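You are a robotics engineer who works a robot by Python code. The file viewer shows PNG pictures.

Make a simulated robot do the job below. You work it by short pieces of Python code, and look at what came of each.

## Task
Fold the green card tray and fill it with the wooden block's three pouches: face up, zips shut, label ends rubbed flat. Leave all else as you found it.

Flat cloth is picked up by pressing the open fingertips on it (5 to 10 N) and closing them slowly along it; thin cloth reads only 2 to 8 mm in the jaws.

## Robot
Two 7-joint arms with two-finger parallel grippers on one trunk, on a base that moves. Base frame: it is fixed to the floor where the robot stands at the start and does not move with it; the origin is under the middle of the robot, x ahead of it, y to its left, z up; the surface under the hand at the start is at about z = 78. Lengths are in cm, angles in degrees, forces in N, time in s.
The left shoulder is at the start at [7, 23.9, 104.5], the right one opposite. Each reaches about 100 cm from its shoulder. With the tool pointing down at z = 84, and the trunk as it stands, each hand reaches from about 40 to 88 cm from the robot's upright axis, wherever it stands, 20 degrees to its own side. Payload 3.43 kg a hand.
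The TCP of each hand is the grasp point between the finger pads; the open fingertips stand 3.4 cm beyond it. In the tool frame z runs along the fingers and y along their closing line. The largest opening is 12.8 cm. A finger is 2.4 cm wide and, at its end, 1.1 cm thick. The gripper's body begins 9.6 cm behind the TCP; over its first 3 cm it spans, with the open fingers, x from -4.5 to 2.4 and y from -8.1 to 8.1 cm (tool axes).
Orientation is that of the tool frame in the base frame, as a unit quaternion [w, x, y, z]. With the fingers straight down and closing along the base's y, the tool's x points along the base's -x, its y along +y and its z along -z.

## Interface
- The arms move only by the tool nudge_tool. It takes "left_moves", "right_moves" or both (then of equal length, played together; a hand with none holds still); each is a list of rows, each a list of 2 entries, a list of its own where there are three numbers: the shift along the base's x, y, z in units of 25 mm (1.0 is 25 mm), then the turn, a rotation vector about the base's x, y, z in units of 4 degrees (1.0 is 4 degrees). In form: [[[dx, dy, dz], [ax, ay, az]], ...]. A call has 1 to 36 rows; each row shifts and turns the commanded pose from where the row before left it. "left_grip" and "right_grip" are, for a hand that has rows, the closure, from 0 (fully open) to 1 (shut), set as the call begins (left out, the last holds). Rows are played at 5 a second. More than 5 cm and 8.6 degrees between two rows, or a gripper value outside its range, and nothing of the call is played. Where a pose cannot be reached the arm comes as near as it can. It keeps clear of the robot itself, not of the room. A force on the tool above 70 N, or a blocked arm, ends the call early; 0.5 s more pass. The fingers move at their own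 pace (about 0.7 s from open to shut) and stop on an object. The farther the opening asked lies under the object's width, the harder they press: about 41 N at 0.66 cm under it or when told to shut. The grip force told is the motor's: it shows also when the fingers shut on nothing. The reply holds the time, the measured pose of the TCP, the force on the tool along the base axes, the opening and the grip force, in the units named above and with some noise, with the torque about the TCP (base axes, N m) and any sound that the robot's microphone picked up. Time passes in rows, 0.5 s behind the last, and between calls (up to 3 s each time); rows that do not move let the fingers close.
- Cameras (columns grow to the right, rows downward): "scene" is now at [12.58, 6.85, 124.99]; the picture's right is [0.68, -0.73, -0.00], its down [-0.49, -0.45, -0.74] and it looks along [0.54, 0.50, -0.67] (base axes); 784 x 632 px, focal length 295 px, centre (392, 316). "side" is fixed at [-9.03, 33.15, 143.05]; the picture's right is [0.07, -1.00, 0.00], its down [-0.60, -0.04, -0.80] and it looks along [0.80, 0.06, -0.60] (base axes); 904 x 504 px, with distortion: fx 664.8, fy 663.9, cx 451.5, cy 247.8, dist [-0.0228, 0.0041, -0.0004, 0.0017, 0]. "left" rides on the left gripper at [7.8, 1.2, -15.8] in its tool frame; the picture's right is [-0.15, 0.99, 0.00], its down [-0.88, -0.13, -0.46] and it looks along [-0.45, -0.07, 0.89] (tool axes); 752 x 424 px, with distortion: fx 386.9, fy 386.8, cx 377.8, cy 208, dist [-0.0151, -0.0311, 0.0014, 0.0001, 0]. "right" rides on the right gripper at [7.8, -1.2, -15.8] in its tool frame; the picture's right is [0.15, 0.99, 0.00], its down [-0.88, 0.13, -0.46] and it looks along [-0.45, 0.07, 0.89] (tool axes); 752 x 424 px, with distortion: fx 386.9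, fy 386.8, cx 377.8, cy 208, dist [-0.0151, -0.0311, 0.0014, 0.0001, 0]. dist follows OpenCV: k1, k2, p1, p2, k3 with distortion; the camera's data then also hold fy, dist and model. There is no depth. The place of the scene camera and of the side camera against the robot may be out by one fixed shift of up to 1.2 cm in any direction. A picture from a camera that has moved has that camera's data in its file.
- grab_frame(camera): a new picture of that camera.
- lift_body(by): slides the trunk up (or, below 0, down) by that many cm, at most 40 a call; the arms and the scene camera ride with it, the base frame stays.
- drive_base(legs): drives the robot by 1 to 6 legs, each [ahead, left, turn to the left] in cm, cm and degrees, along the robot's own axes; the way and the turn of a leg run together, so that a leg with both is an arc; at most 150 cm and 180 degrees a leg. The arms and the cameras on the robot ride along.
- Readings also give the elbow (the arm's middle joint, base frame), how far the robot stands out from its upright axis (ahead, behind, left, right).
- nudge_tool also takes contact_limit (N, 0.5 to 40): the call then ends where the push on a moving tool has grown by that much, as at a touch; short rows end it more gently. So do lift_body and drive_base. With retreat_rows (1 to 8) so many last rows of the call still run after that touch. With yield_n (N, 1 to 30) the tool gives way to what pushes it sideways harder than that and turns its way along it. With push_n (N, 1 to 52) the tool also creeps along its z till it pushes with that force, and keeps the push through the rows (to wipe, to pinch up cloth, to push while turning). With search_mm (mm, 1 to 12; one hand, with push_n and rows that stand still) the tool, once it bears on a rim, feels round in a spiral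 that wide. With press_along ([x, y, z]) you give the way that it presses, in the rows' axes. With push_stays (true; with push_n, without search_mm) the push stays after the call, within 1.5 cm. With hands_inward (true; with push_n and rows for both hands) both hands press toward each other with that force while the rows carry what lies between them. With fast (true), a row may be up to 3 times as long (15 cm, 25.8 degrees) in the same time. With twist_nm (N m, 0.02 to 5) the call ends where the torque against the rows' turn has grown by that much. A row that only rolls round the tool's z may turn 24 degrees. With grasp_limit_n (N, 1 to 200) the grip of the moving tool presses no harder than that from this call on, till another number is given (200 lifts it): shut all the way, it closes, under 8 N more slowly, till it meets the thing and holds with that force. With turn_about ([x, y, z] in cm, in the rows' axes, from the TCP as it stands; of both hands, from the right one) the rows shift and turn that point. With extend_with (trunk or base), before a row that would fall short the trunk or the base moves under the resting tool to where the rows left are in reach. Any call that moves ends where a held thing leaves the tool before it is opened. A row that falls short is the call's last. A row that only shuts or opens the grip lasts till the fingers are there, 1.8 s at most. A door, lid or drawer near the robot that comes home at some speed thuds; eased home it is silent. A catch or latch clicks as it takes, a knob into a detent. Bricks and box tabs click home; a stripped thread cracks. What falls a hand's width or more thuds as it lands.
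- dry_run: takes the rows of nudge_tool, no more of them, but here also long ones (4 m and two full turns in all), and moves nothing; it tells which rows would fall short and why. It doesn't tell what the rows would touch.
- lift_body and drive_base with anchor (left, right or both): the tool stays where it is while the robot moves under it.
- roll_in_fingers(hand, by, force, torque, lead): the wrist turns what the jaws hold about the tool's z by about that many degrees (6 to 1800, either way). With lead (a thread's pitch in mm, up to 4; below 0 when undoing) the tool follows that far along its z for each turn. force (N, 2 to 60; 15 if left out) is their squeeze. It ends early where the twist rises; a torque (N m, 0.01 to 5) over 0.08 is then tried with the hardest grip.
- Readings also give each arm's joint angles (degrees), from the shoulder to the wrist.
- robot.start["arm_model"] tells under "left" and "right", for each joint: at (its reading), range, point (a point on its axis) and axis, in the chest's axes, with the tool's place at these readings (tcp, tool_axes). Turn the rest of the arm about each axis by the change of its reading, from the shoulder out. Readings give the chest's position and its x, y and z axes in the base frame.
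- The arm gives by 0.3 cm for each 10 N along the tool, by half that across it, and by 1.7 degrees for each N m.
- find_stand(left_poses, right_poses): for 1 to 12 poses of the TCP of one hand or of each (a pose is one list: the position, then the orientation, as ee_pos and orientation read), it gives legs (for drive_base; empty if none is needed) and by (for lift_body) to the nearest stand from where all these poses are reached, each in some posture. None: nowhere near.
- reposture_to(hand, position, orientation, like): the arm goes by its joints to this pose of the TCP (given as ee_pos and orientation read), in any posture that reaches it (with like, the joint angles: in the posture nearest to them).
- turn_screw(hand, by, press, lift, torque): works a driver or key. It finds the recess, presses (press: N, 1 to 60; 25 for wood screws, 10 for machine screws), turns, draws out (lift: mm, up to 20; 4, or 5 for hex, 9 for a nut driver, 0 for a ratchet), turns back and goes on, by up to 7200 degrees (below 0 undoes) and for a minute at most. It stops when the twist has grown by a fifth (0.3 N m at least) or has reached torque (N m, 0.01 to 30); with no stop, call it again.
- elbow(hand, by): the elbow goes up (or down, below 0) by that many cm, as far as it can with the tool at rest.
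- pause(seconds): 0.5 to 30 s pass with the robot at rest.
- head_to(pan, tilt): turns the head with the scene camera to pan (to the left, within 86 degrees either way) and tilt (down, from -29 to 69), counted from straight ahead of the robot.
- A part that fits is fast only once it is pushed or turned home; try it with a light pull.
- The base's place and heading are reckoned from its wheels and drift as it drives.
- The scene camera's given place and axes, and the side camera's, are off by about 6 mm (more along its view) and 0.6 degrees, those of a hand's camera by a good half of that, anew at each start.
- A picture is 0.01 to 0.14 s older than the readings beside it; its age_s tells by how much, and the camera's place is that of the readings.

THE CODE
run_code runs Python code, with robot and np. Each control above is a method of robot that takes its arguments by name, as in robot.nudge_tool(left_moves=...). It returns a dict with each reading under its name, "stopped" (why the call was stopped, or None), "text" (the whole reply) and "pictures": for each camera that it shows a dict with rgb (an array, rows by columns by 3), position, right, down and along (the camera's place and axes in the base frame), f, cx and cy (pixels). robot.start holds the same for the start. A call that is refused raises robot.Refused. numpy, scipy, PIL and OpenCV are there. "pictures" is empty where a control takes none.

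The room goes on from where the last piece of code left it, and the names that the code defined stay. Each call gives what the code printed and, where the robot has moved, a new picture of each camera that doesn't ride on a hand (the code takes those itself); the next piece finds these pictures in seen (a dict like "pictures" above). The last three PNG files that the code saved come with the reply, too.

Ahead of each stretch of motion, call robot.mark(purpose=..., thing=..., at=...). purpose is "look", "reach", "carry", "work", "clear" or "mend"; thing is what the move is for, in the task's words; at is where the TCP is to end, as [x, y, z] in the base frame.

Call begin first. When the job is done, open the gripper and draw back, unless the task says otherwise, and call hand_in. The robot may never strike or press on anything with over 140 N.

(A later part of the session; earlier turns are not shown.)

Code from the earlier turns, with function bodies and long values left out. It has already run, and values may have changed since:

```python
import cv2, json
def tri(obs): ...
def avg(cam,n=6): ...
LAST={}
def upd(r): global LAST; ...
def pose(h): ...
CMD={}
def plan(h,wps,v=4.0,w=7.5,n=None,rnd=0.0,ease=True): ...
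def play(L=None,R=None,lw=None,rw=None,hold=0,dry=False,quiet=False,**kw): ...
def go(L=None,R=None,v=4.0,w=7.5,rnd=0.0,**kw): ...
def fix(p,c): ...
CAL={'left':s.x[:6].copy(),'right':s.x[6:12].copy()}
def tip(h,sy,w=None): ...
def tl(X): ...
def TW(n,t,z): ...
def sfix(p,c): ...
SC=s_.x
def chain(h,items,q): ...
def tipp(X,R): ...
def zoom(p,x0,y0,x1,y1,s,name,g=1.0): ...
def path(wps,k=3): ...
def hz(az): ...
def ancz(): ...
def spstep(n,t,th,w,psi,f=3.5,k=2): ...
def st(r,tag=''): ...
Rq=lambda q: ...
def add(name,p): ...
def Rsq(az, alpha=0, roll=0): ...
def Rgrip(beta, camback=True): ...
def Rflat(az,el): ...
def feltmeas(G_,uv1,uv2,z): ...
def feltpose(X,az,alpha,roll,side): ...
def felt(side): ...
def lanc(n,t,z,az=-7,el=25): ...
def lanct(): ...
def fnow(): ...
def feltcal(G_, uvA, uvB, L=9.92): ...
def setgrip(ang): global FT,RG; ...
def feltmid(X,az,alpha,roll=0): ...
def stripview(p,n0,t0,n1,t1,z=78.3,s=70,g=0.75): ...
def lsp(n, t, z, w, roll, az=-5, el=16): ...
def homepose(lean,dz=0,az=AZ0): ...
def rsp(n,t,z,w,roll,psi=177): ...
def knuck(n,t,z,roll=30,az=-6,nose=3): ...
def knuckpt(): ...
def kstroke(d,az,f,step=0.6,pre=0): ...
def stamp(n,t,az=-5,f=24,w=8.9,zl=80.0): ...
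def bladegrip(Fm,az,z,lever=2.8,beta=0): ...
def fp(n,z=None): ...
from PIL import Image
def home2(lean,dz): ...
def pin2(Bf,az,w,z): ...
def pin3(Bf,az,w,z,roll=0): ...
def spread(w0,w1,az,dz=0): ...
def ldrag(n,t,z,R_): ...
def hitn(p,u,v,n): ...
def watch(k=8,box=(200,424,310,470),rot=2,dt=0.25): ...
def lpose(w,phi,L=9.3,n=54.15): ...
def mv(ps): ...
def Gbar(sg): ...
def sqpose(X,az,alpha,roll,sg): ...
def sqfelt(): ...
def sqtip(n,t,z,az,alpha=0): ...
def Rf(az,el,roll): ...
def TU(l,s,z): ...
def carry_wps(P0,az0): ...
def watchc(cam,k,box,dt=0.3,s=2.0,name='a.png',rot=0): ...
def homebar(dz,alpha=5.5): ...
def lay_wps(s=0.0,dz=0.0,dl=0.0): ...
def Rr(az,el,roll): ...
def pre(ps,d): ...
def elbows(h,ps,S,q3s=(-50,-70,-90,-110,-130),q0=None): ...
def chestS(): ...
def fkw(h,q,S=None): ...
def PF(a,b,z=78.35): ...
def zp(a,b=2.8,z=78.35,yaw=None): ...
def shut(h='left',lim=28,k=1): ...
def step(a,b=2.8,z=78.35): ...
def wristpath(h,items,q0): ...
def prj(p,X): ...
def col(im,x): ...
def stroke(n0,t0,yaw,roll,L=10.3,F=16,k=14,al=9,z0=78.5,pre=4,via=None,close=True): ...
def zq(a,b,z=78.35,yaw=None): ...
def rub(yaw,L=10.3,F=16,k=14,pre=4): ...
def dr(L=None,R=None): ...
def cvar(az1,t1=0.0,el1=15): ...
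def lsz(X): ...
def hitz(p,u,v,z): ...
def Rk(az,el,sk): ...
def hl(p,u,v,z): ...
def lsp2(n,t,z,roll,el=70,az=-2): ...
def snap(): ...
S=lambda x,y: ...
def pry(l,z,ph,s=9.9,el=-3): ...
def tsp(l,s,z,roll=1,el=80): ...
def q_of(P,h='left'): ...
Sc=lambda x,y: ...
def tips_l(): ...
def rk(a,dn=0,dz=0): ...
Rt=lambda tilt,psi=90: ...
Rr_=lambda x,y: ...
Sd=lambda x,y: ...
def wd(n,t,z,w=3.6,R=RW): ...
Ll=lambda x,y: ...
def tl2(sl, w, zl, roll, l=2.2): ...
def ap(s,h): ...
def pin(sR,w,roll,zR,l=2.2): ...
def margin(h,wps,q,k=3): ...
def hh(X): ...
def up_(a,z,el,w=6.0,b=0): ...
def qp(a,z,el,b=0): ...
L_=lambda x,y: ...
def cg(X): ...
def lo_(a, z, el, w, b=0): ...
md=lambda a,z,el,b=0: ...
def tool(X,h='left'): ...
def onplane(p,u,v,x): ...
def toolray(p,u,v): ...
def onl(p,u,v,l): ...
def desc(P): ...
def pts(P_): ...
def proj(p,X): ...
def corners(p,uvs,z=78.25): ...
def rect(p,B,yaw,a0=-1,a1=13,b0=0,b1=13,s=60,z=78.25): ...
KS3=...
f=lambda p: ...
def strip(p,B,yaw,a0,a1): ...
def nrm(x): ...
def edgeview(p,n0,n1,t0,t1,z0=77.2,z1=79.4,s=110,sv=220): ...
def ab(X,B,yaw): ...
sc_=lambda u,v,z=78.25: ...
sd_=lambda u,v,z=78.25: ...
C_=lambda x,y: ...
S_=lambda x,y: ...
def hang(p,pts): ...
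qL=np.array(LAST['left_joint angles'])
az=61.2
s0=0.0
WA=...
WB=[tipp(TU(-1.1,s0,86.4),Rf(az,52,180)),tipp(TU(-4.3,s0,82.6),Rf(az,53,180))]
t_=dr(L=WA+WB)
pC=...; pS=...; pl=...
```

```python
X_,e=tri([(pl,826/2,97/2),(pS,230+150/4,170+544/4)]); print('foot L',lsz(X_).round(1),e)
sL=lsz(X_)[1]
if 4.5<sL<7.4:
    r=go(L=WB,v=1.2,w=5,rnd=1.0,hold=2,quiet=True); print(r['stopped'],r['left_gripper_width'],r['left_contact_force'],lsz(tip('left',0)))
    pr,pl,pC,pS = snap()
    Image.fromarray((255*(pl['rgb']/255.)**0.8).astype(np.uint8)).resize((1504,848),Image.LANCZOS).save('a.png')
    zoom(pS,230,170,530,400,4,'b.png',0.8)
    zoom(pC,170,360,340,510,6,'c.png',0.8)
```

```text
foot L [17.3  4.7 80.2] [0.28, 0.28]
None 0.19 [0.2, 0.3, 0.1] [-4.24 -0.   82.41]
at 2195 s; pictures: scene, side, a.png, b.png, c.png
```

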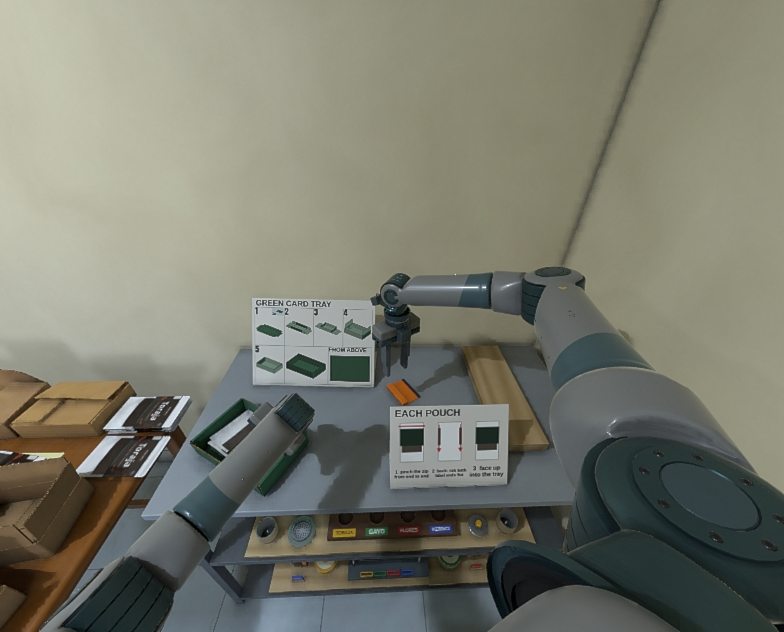

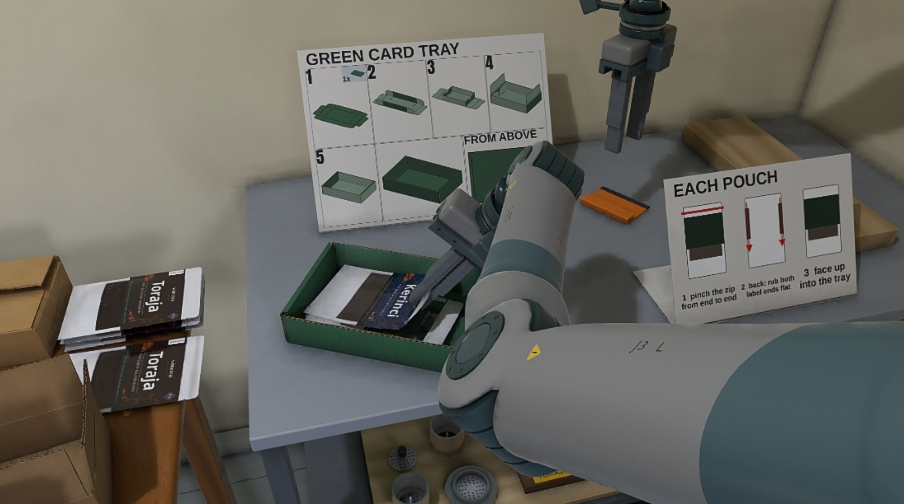

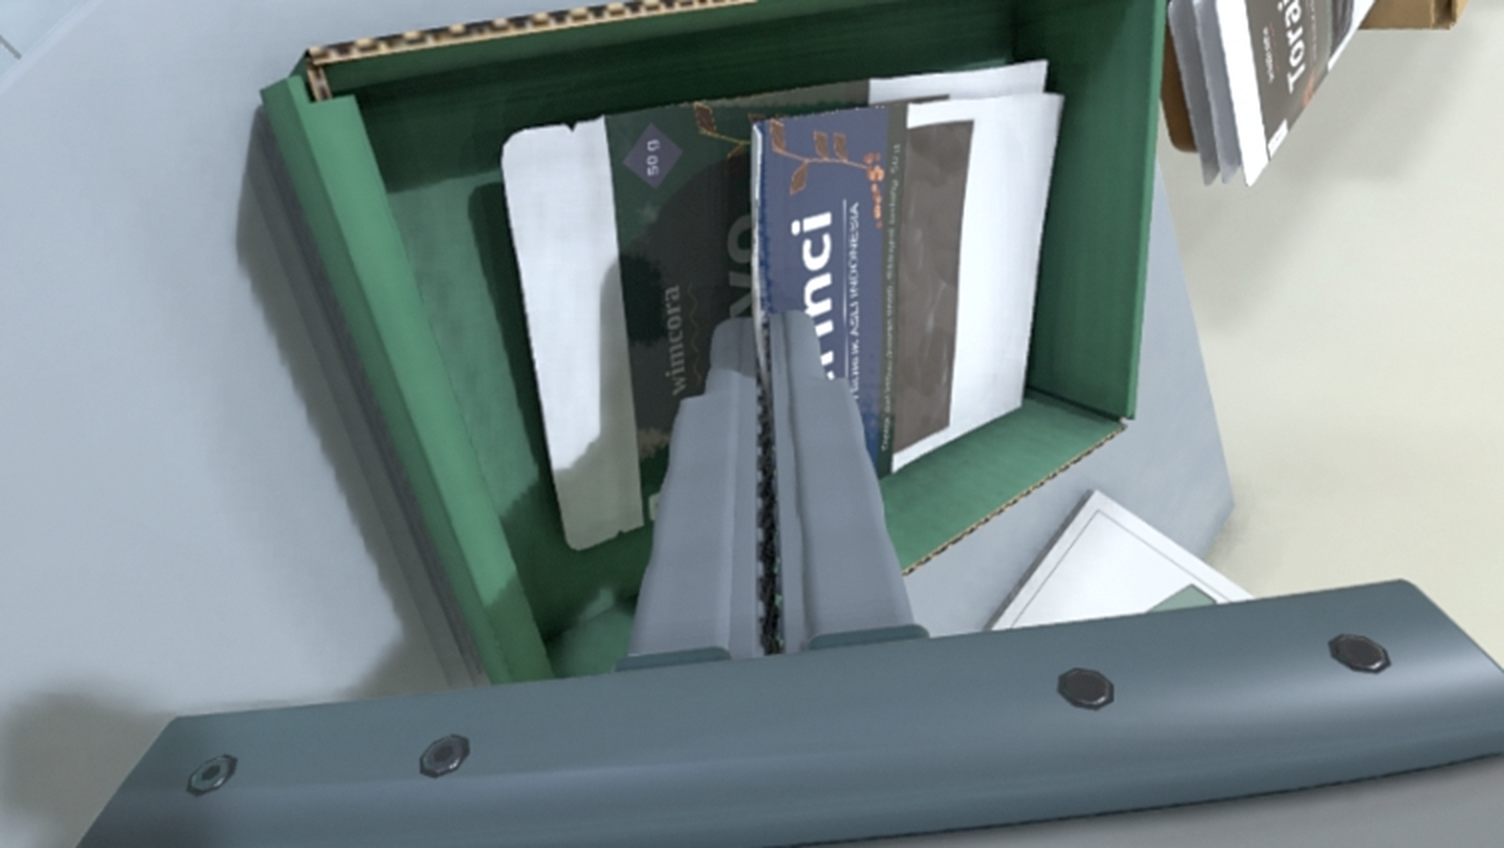

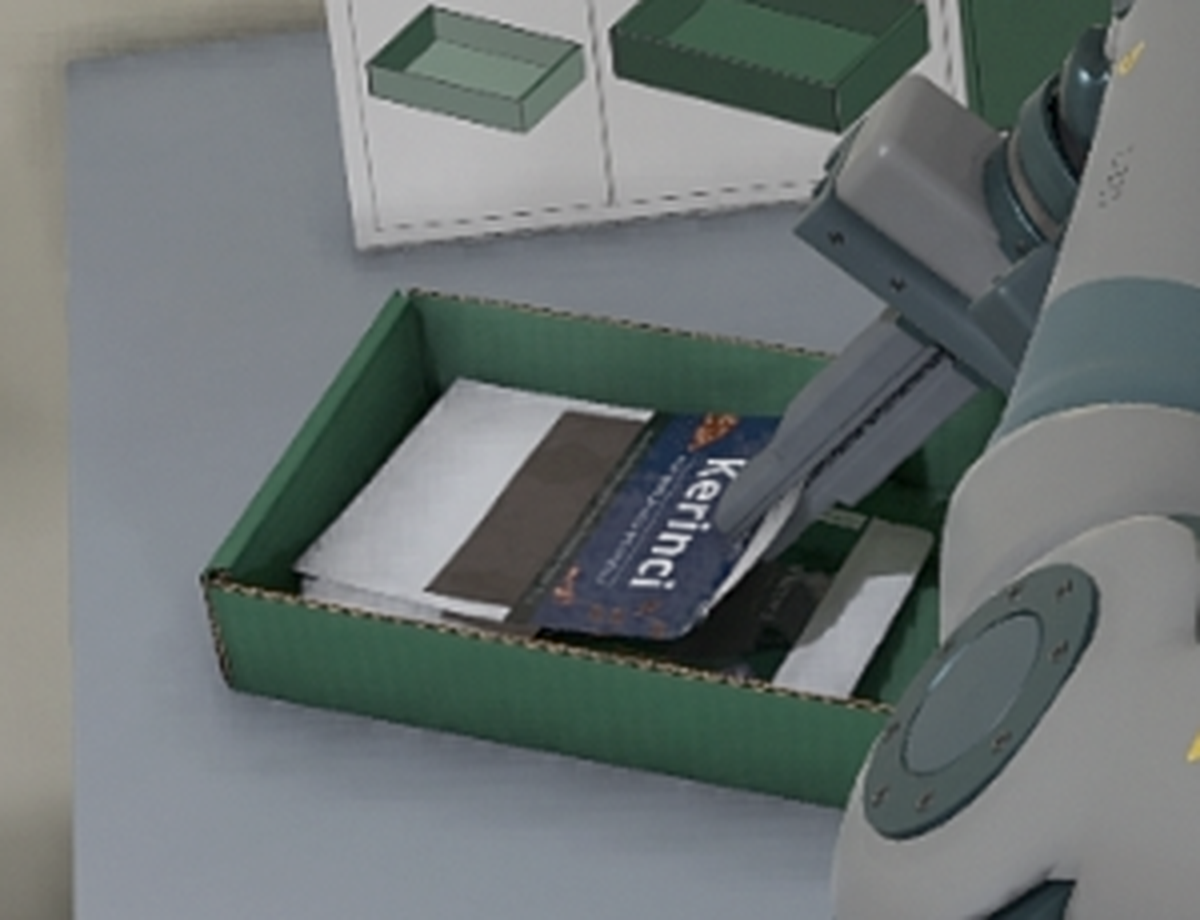

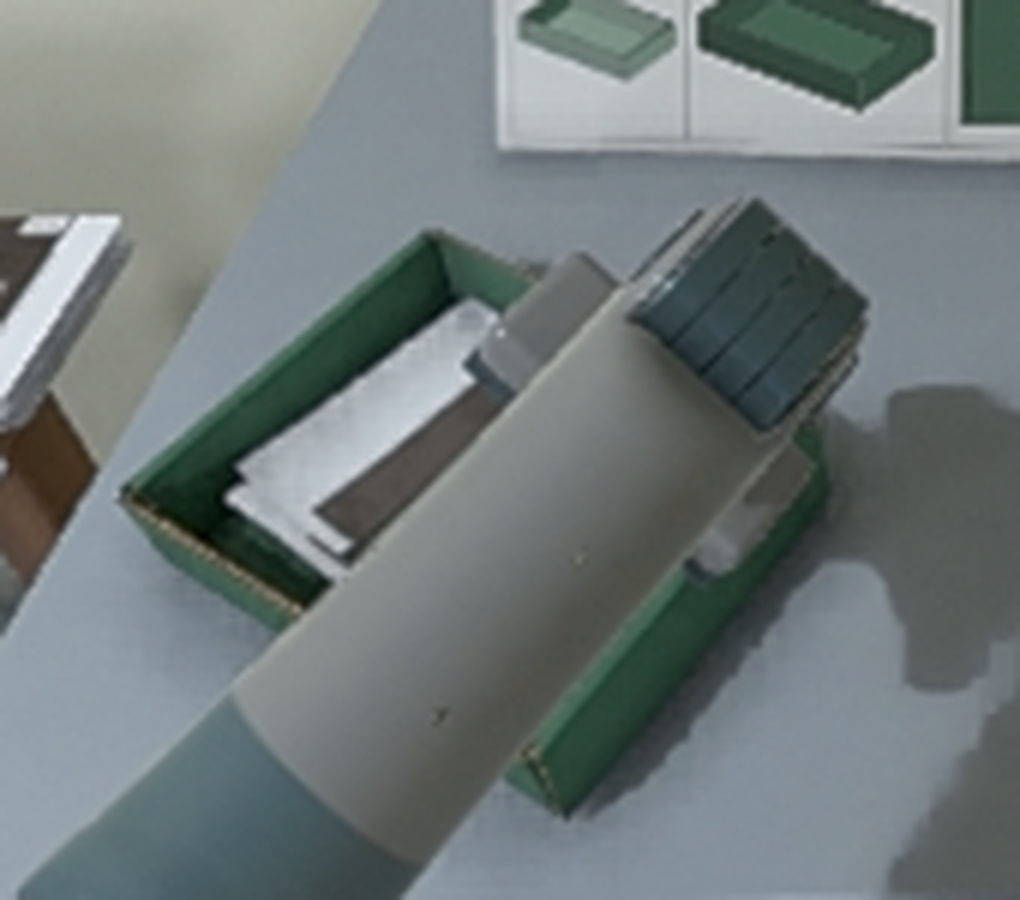

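```python
p_,R_=CMD['left']
w1=(p_-R_[:,2]*8,R_); fin=tipp(TU(-19,0,101),Rf(58,52,180))
Lp=[CMD['left']]*2+plan('left',[w1],0.9,5,ease=False)
t_=dr(L=[w1,fin]); print(t_)
if 'short' not in t_:
    robot.mark(purpose='clear',thing='Kerinci pouch',at=fin[0].tolist())
    r=play(L=Lp,lw=2.2,quiet=True); print(r['stopped'],r['left_gripper_width'],r['left_contact_force'])
    pl=fix(robot.grab_frame(camera='left')['pictures']['left'],CAL['left']); pl_mid=pl
    Image.fromarray((255*(pl['rgb']/255.)**0.8).astype(np.uint8)).resize((1504,848),Image.LANCZOS).save('a.png')
    pS=robot.grab_frame(camera='side')['pictures']['side']; zoom(pS,230,170,530,400,4,'b.png',0.8)
```

```text
every row is in reach
None 2.2 [-0.6, 0.2, -0.1]
at 2198 s; pictures: scene, side, a.png, b.png
```

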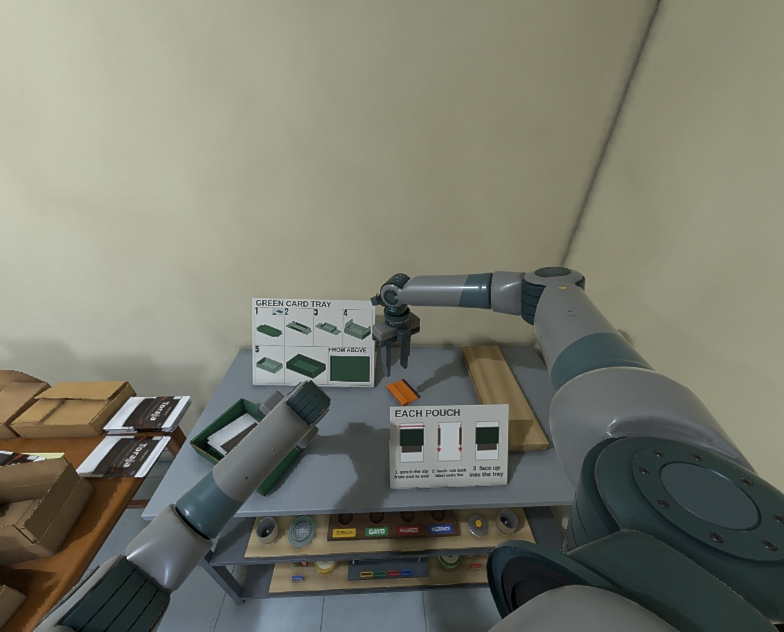

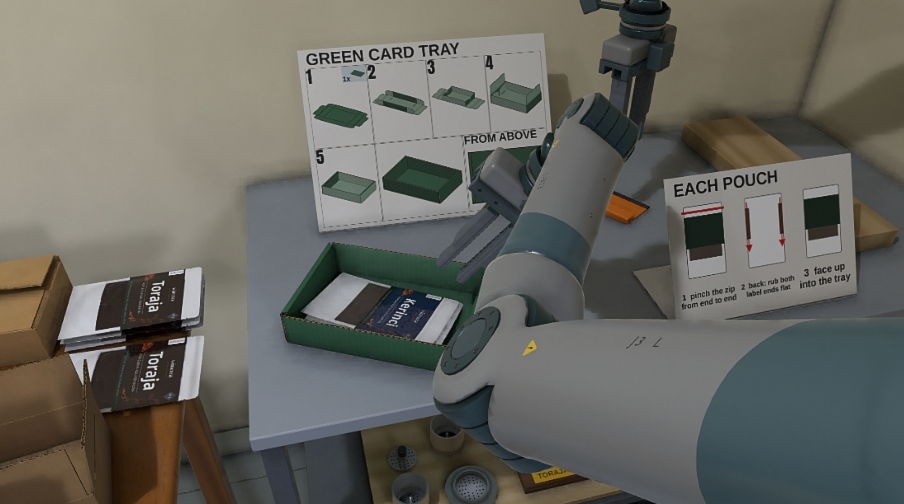

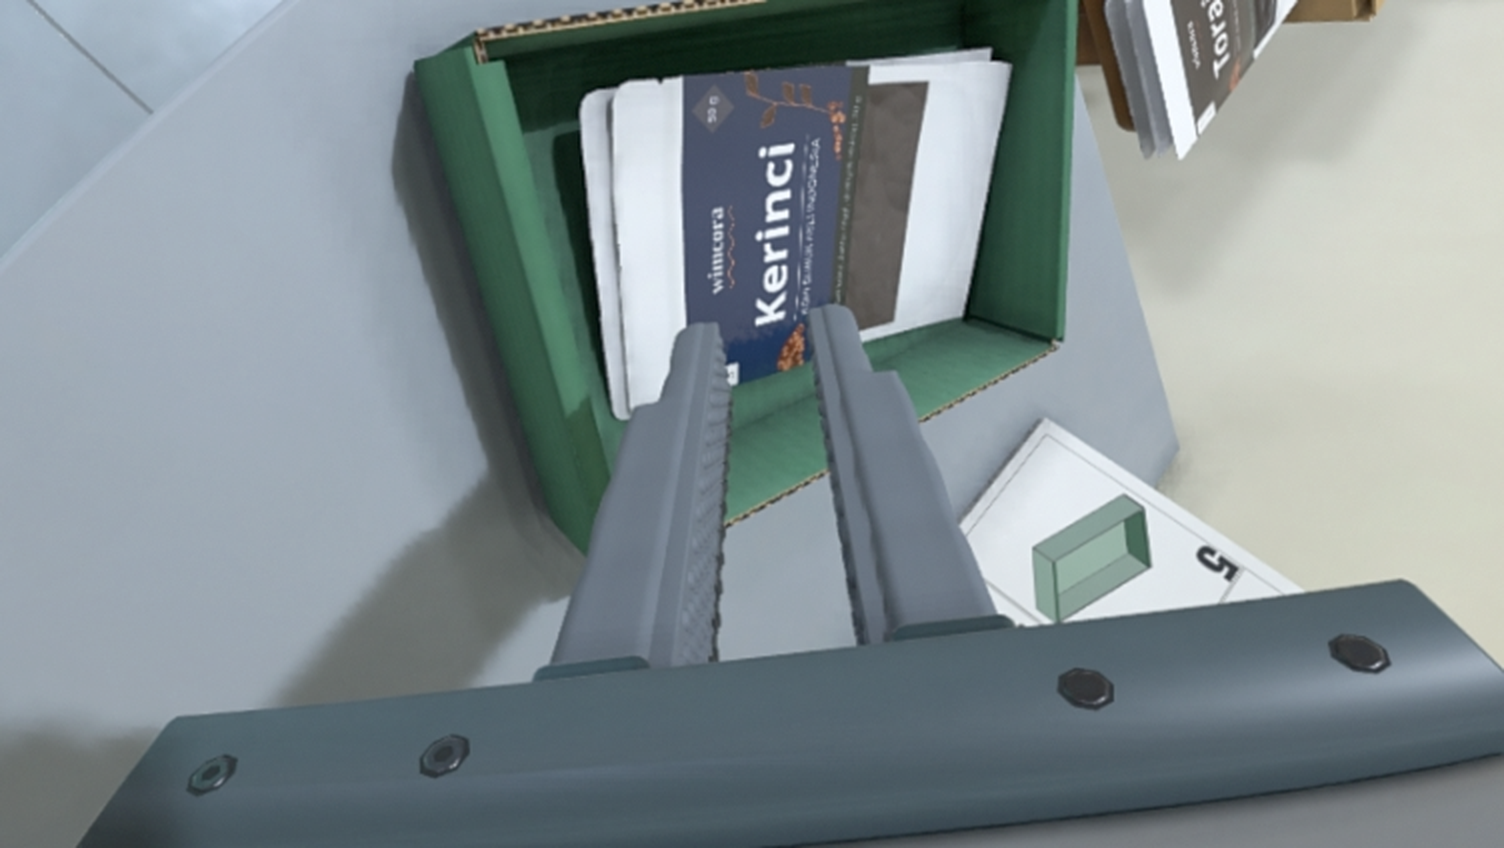

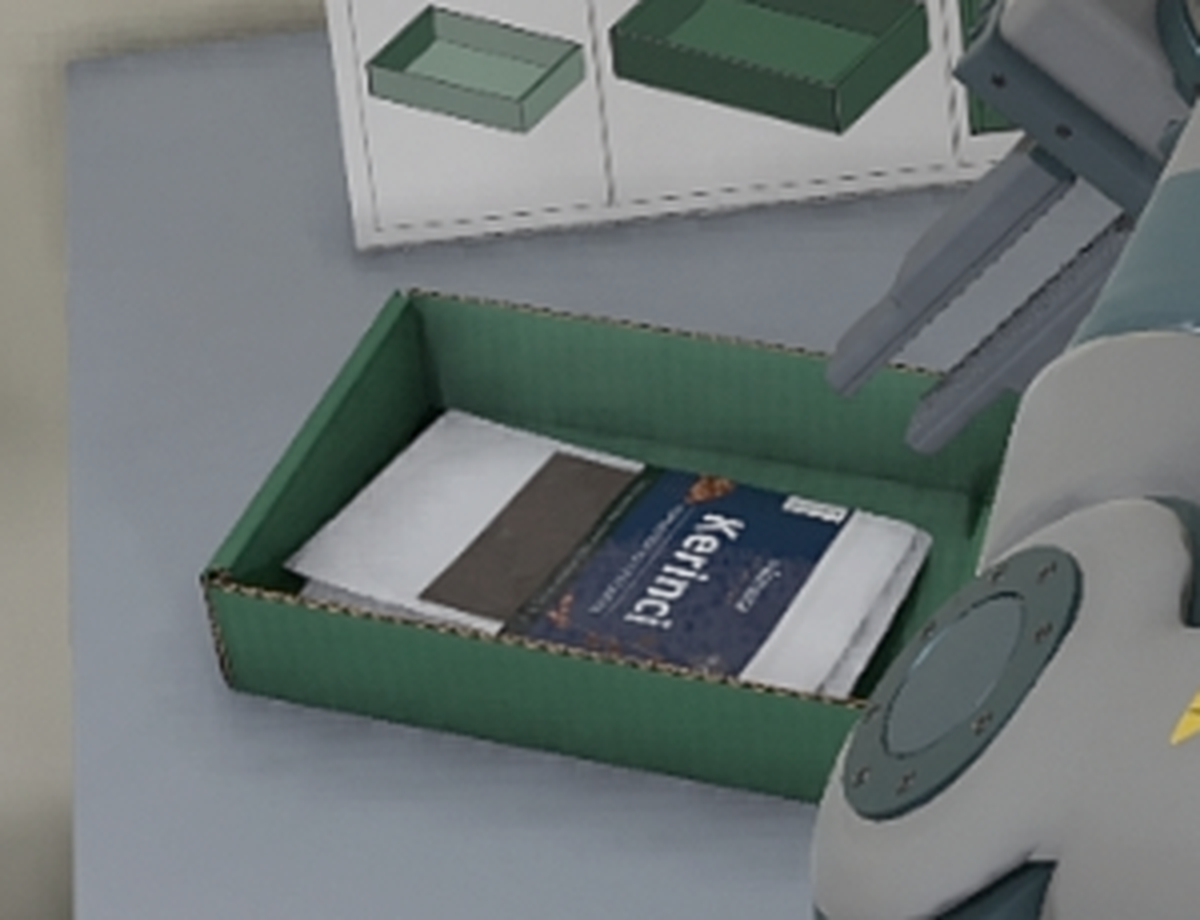

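```python
r=go(L=[fin],v=3.0,w=6,lw=9,quiet=True); print(r['stopped'],r['left_gripper_width'],r['right_gripper_width'],lsz(tip('left',0)))
pr,pl,pC,pS = snap()
Image.fromarray((255*(pl['rgb']/255.)**0.8).astype(np.uint8)).resize((1504,848),Image.LANCZOS).save('a.png')
zoom(pS,230,170,530,400,4,'b.png',0.8)
print({k:(tl(v['position']),v['rgb'].shape) for k,v in robot.start['pictures'].items()})
```

```text
None 9.05 5.0 [-19.07   0.07 100.72]
{'scene': (array([ 14.07,   2.68, 124.99]), (632, 784, 3)), 'right': (array([ 51.42, -10.14, 110.78]), (424, 752, 3)), 'left': (array([ 43.1 ,  31.96, 114.13]), (424, 752, 3)), 'side': (array([  1.54,  34.32, 143.05]), (504, 904, 3))}
at 2200 s; pictures: scene, side, a.png, b.png
```

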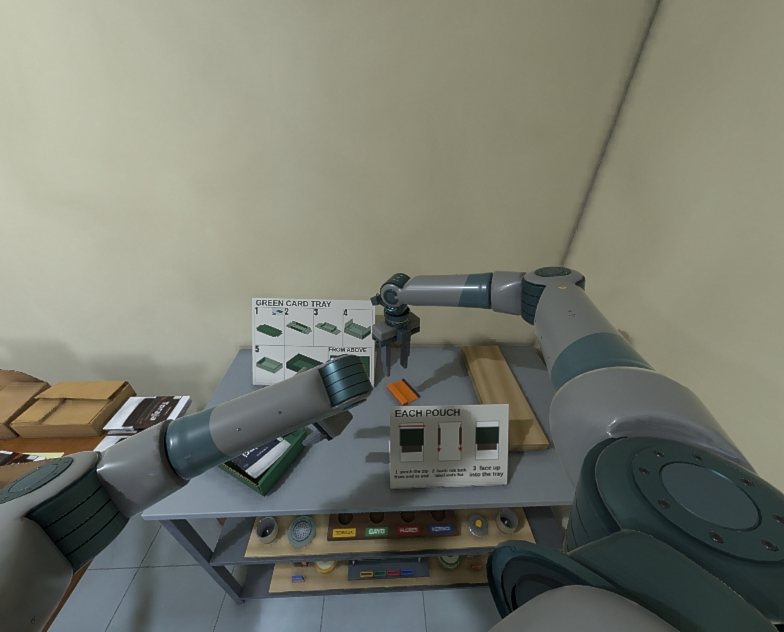

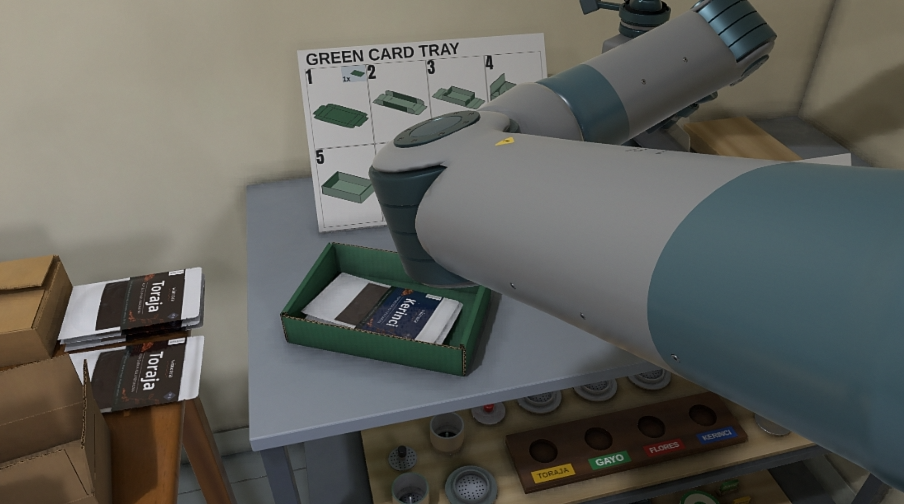

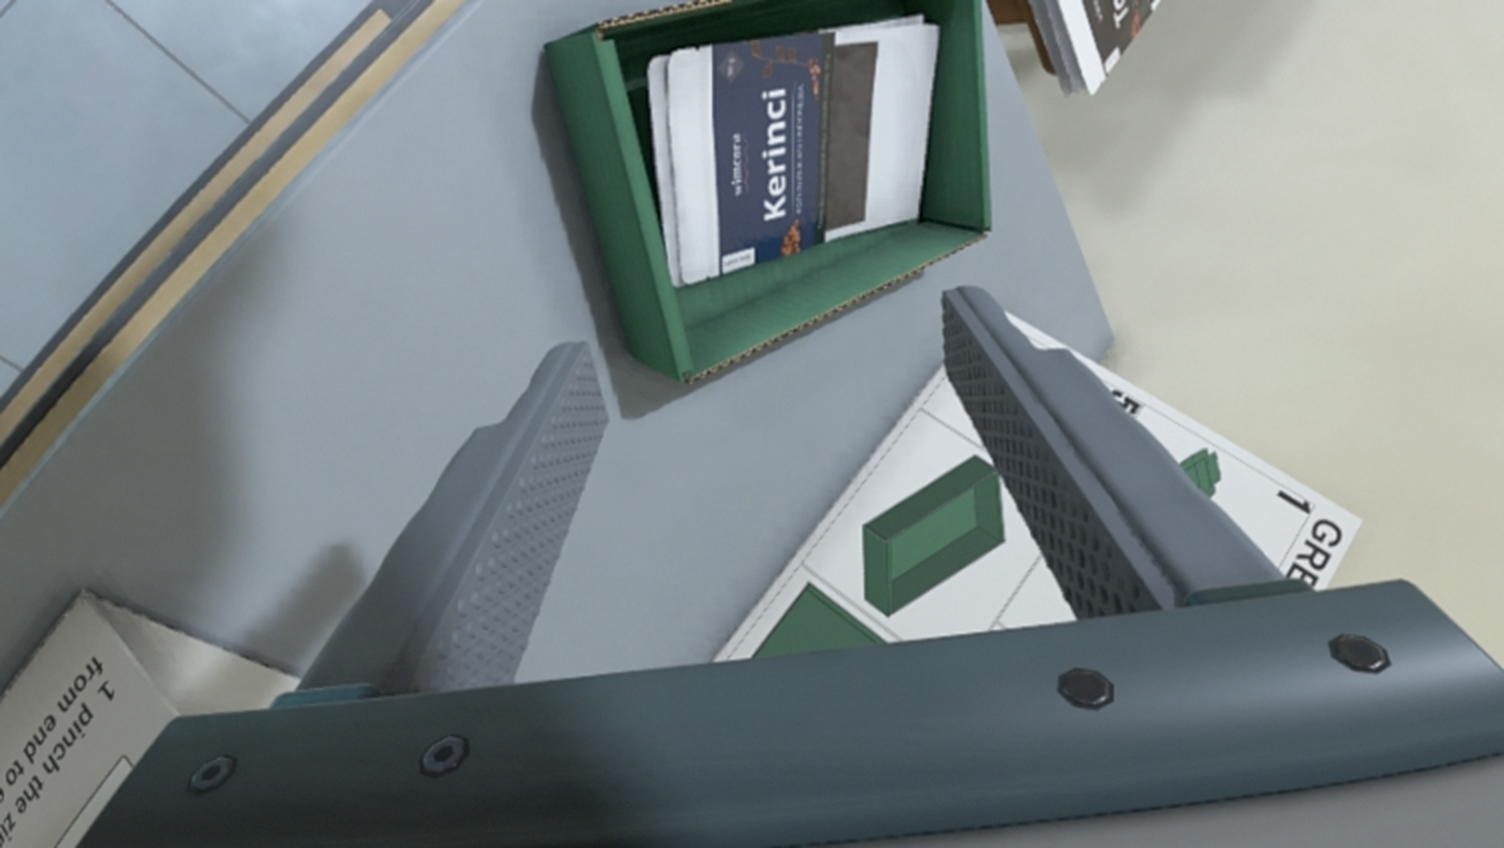

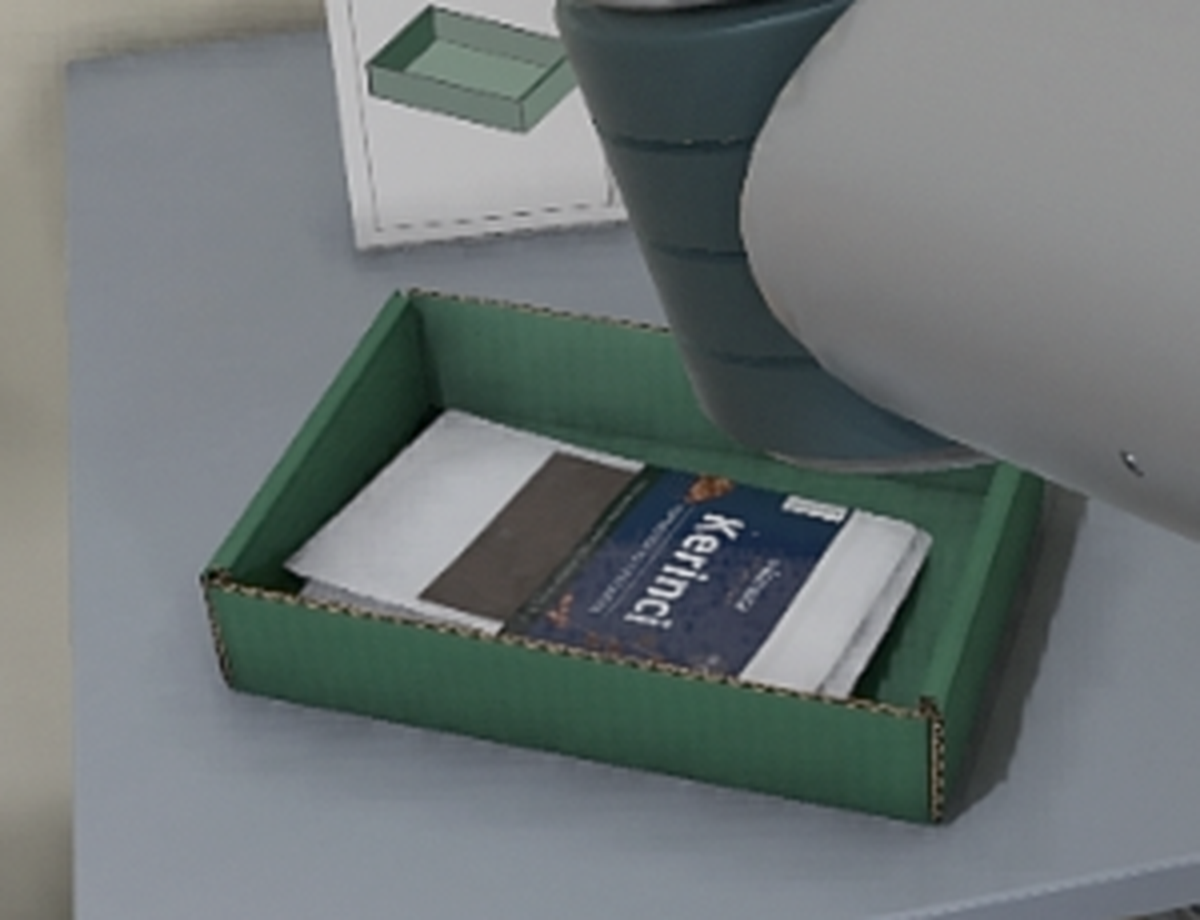

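```python
a0=avg('left',4)
r=upd(robot.pause(seconds=4)); print(r['left_contact_force'],r['right_contact_force'],r['left_gripper_width'],r['right_gripper_width'])
a1=avg('left',4); d=np.abs(a0['rgb'].astype(float)-a1['rgb']).mean(2)[0:190,270:500]; print('change in tray view',d.mean().round(2),np.percentile(d,99.5).round(1))
S0=robot.start['pictures']['side']; pC=sfix(avg('scene',6),SC); pS=avg('side',4)
Image.fromarray(np.vstack([S0['rgb'],KS3['rgb']])).resize((1356,1512),Image.LANCZOS).save('a.png')
def top(p,z,box=(50,125,-78,48),s=10):
    nn,tt=np.meshgrid(np.arange(box[1],box[0],-1/s),np.arange(box[3],box[2],-1/s),indexing='ij')
    X_=TW(0,0,z)+np.outer(nn.ravel(),hz(0))+np.outer(tt.ravel(),hz(90))
    uv=proj(p,X_).reshape(nn.shape+(2,)).astype(np.float32); return cv2.remap(p['rgb'],uv[...,0],uv[...,1],cv2.INTER_CUBIC)
Image.fromarray(np.vstack([top(S0,78.5),top(pC,78.5)])).save('b.png')
zoom(a1,260,0,520,200,5,'c.png',0.8)
```

```text
[0.9, -0.1, -0.4] [0.0, -1.1, 0.7] 9.05 5.0
change in tray view 3.81 52.7
at 2204 s; pictures: scene, side, a.png, b.png, c.png
```

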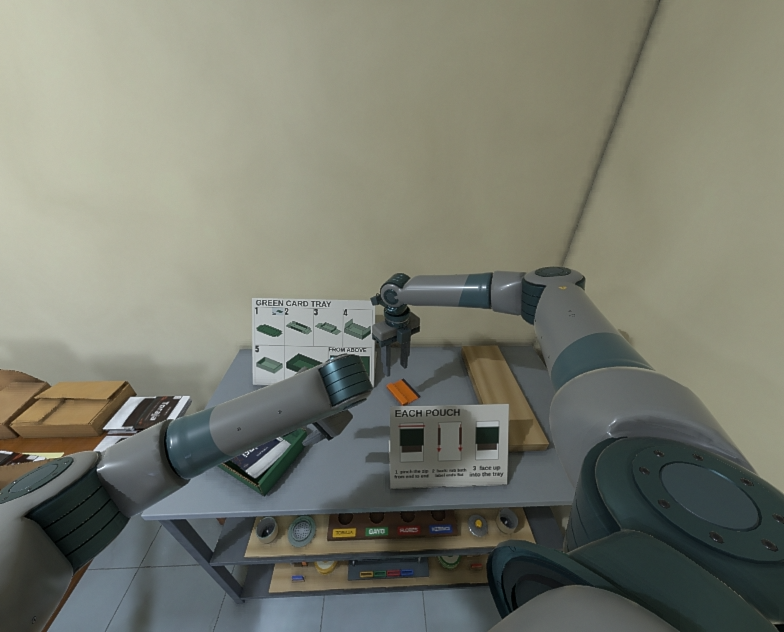

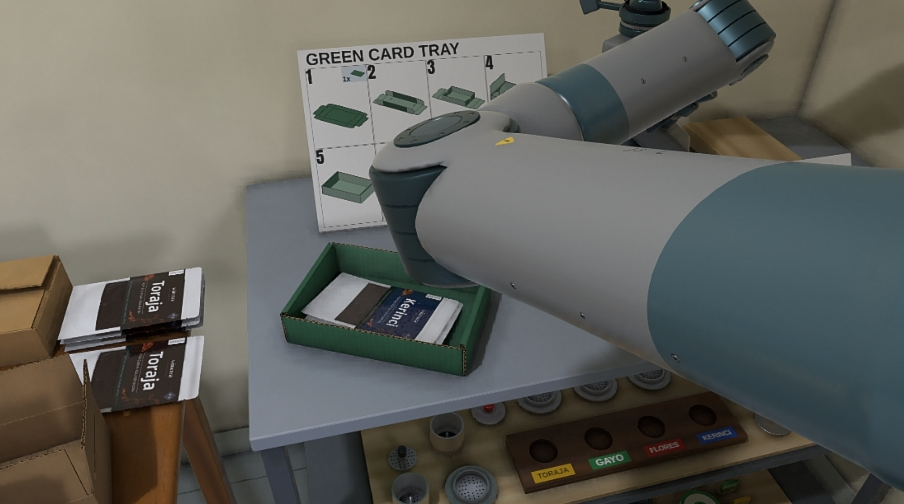

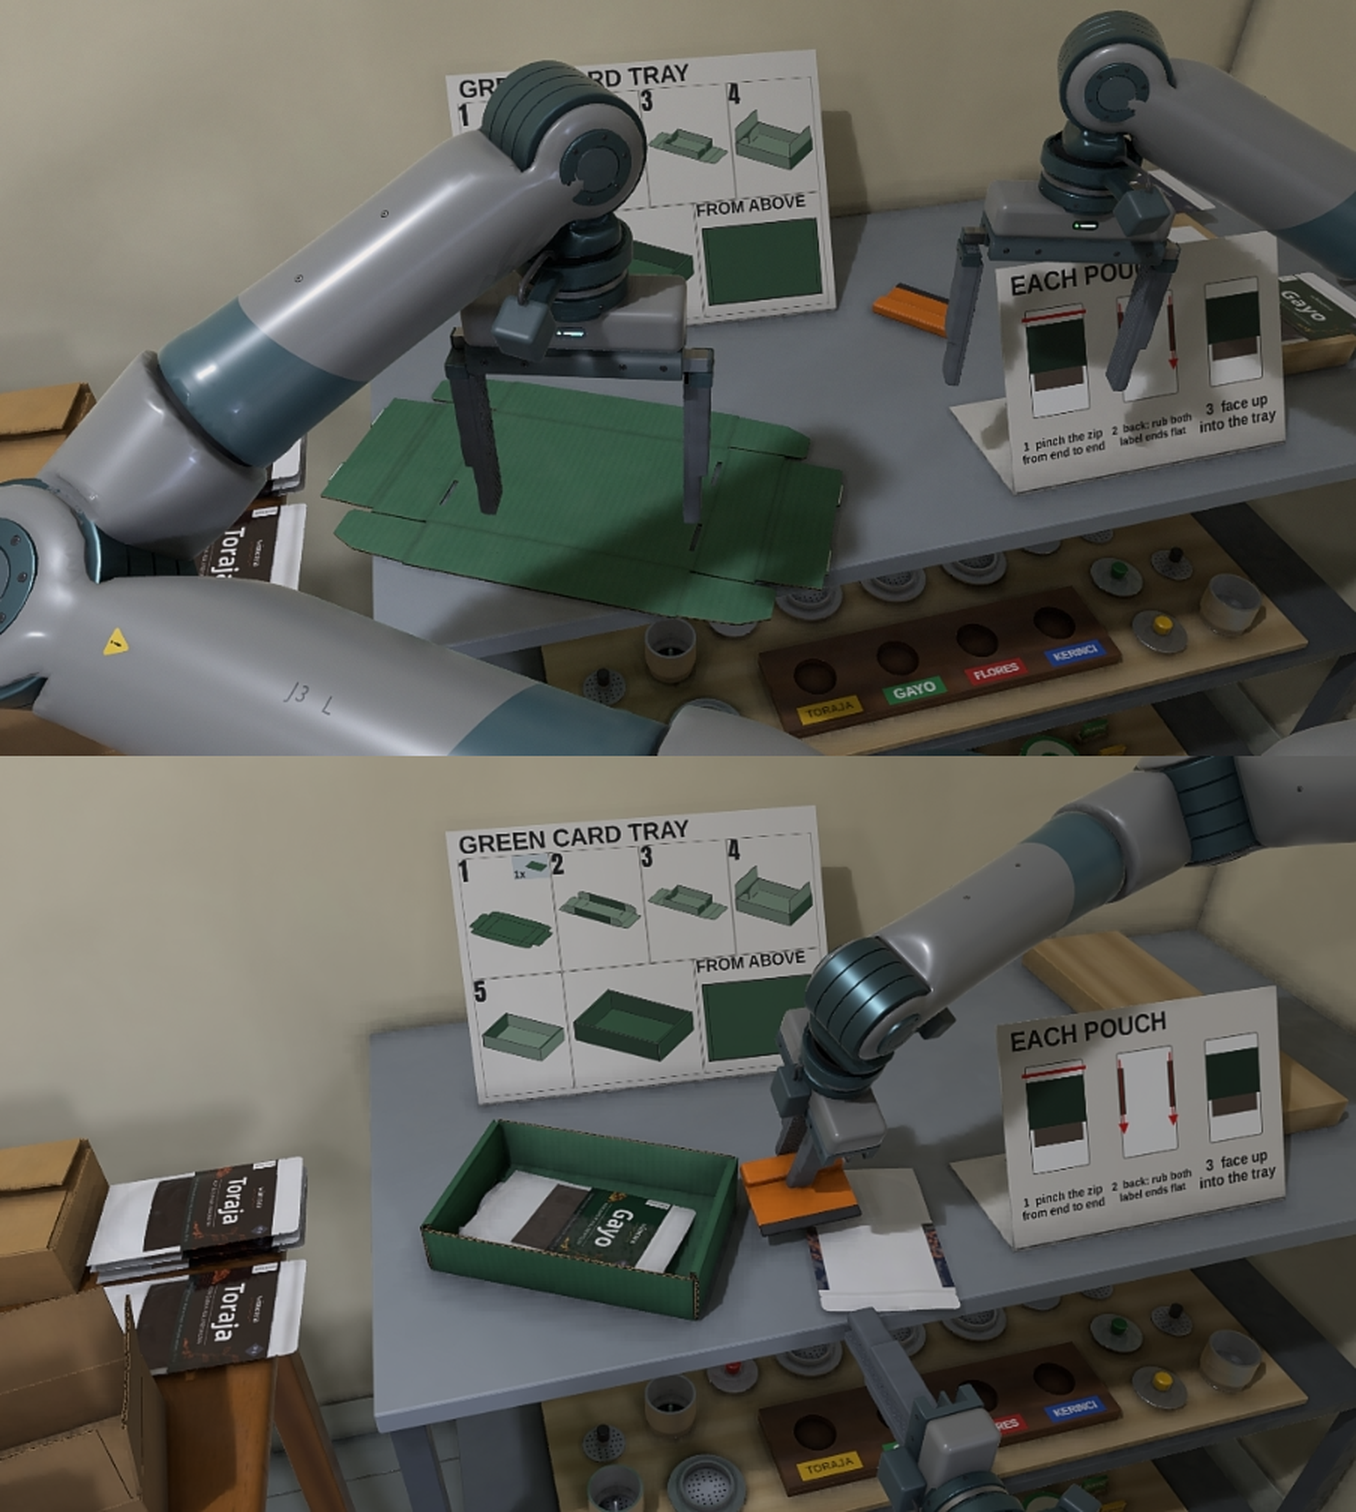

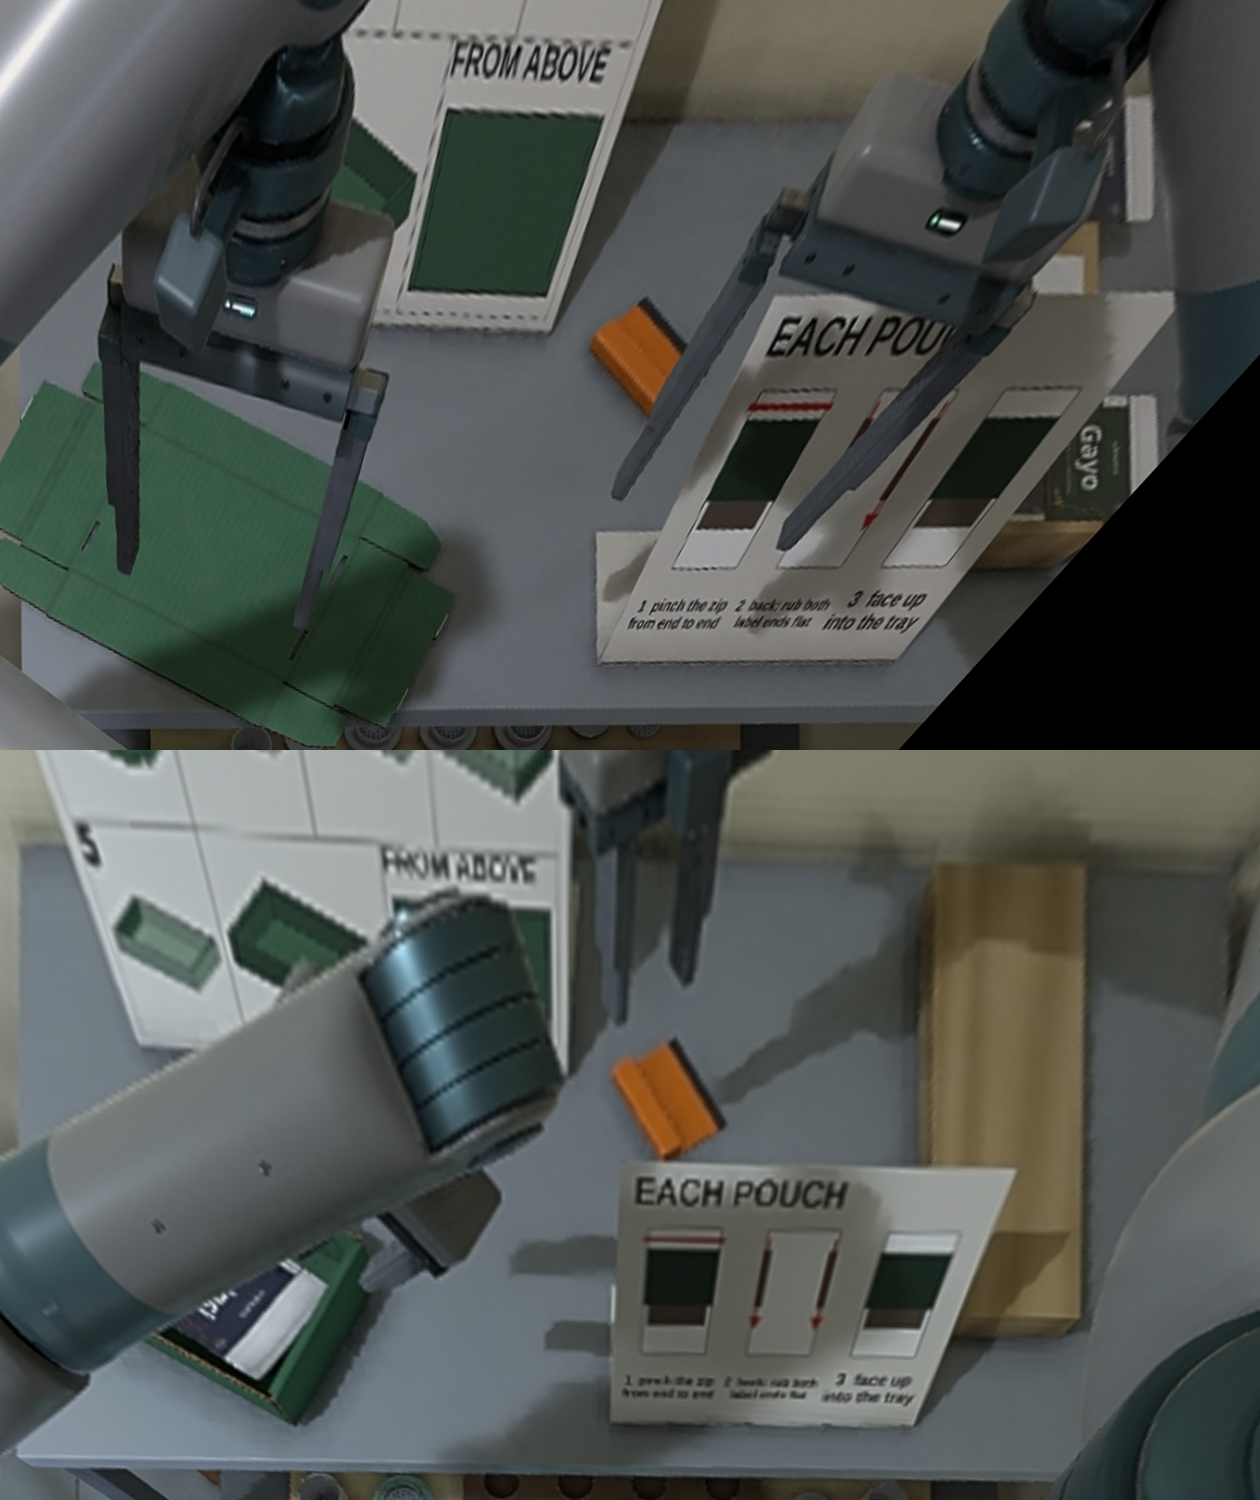

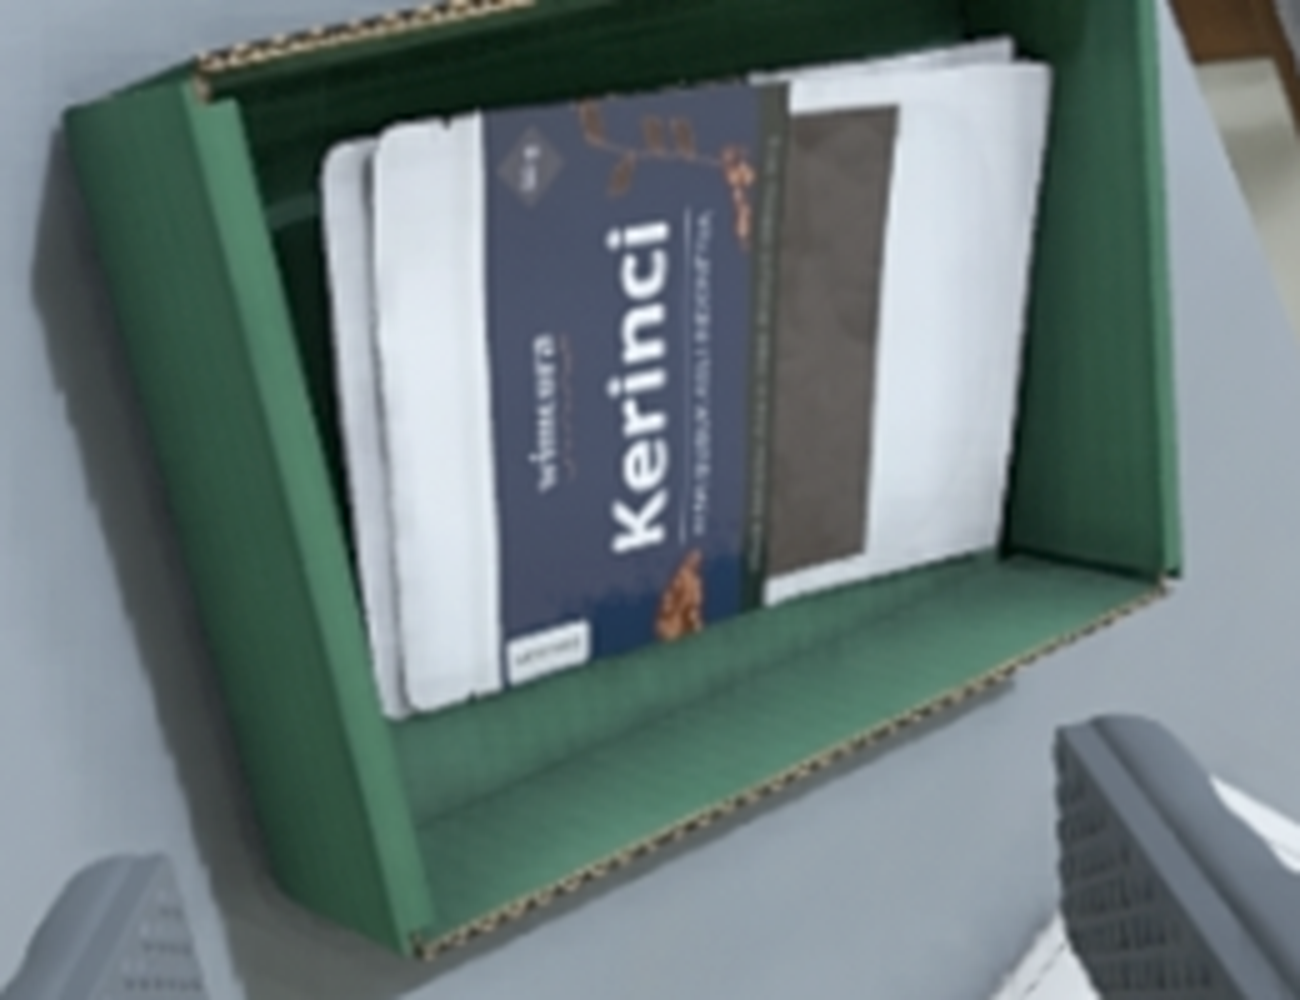

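Request:
hand_in()

```text
Handed in.
```

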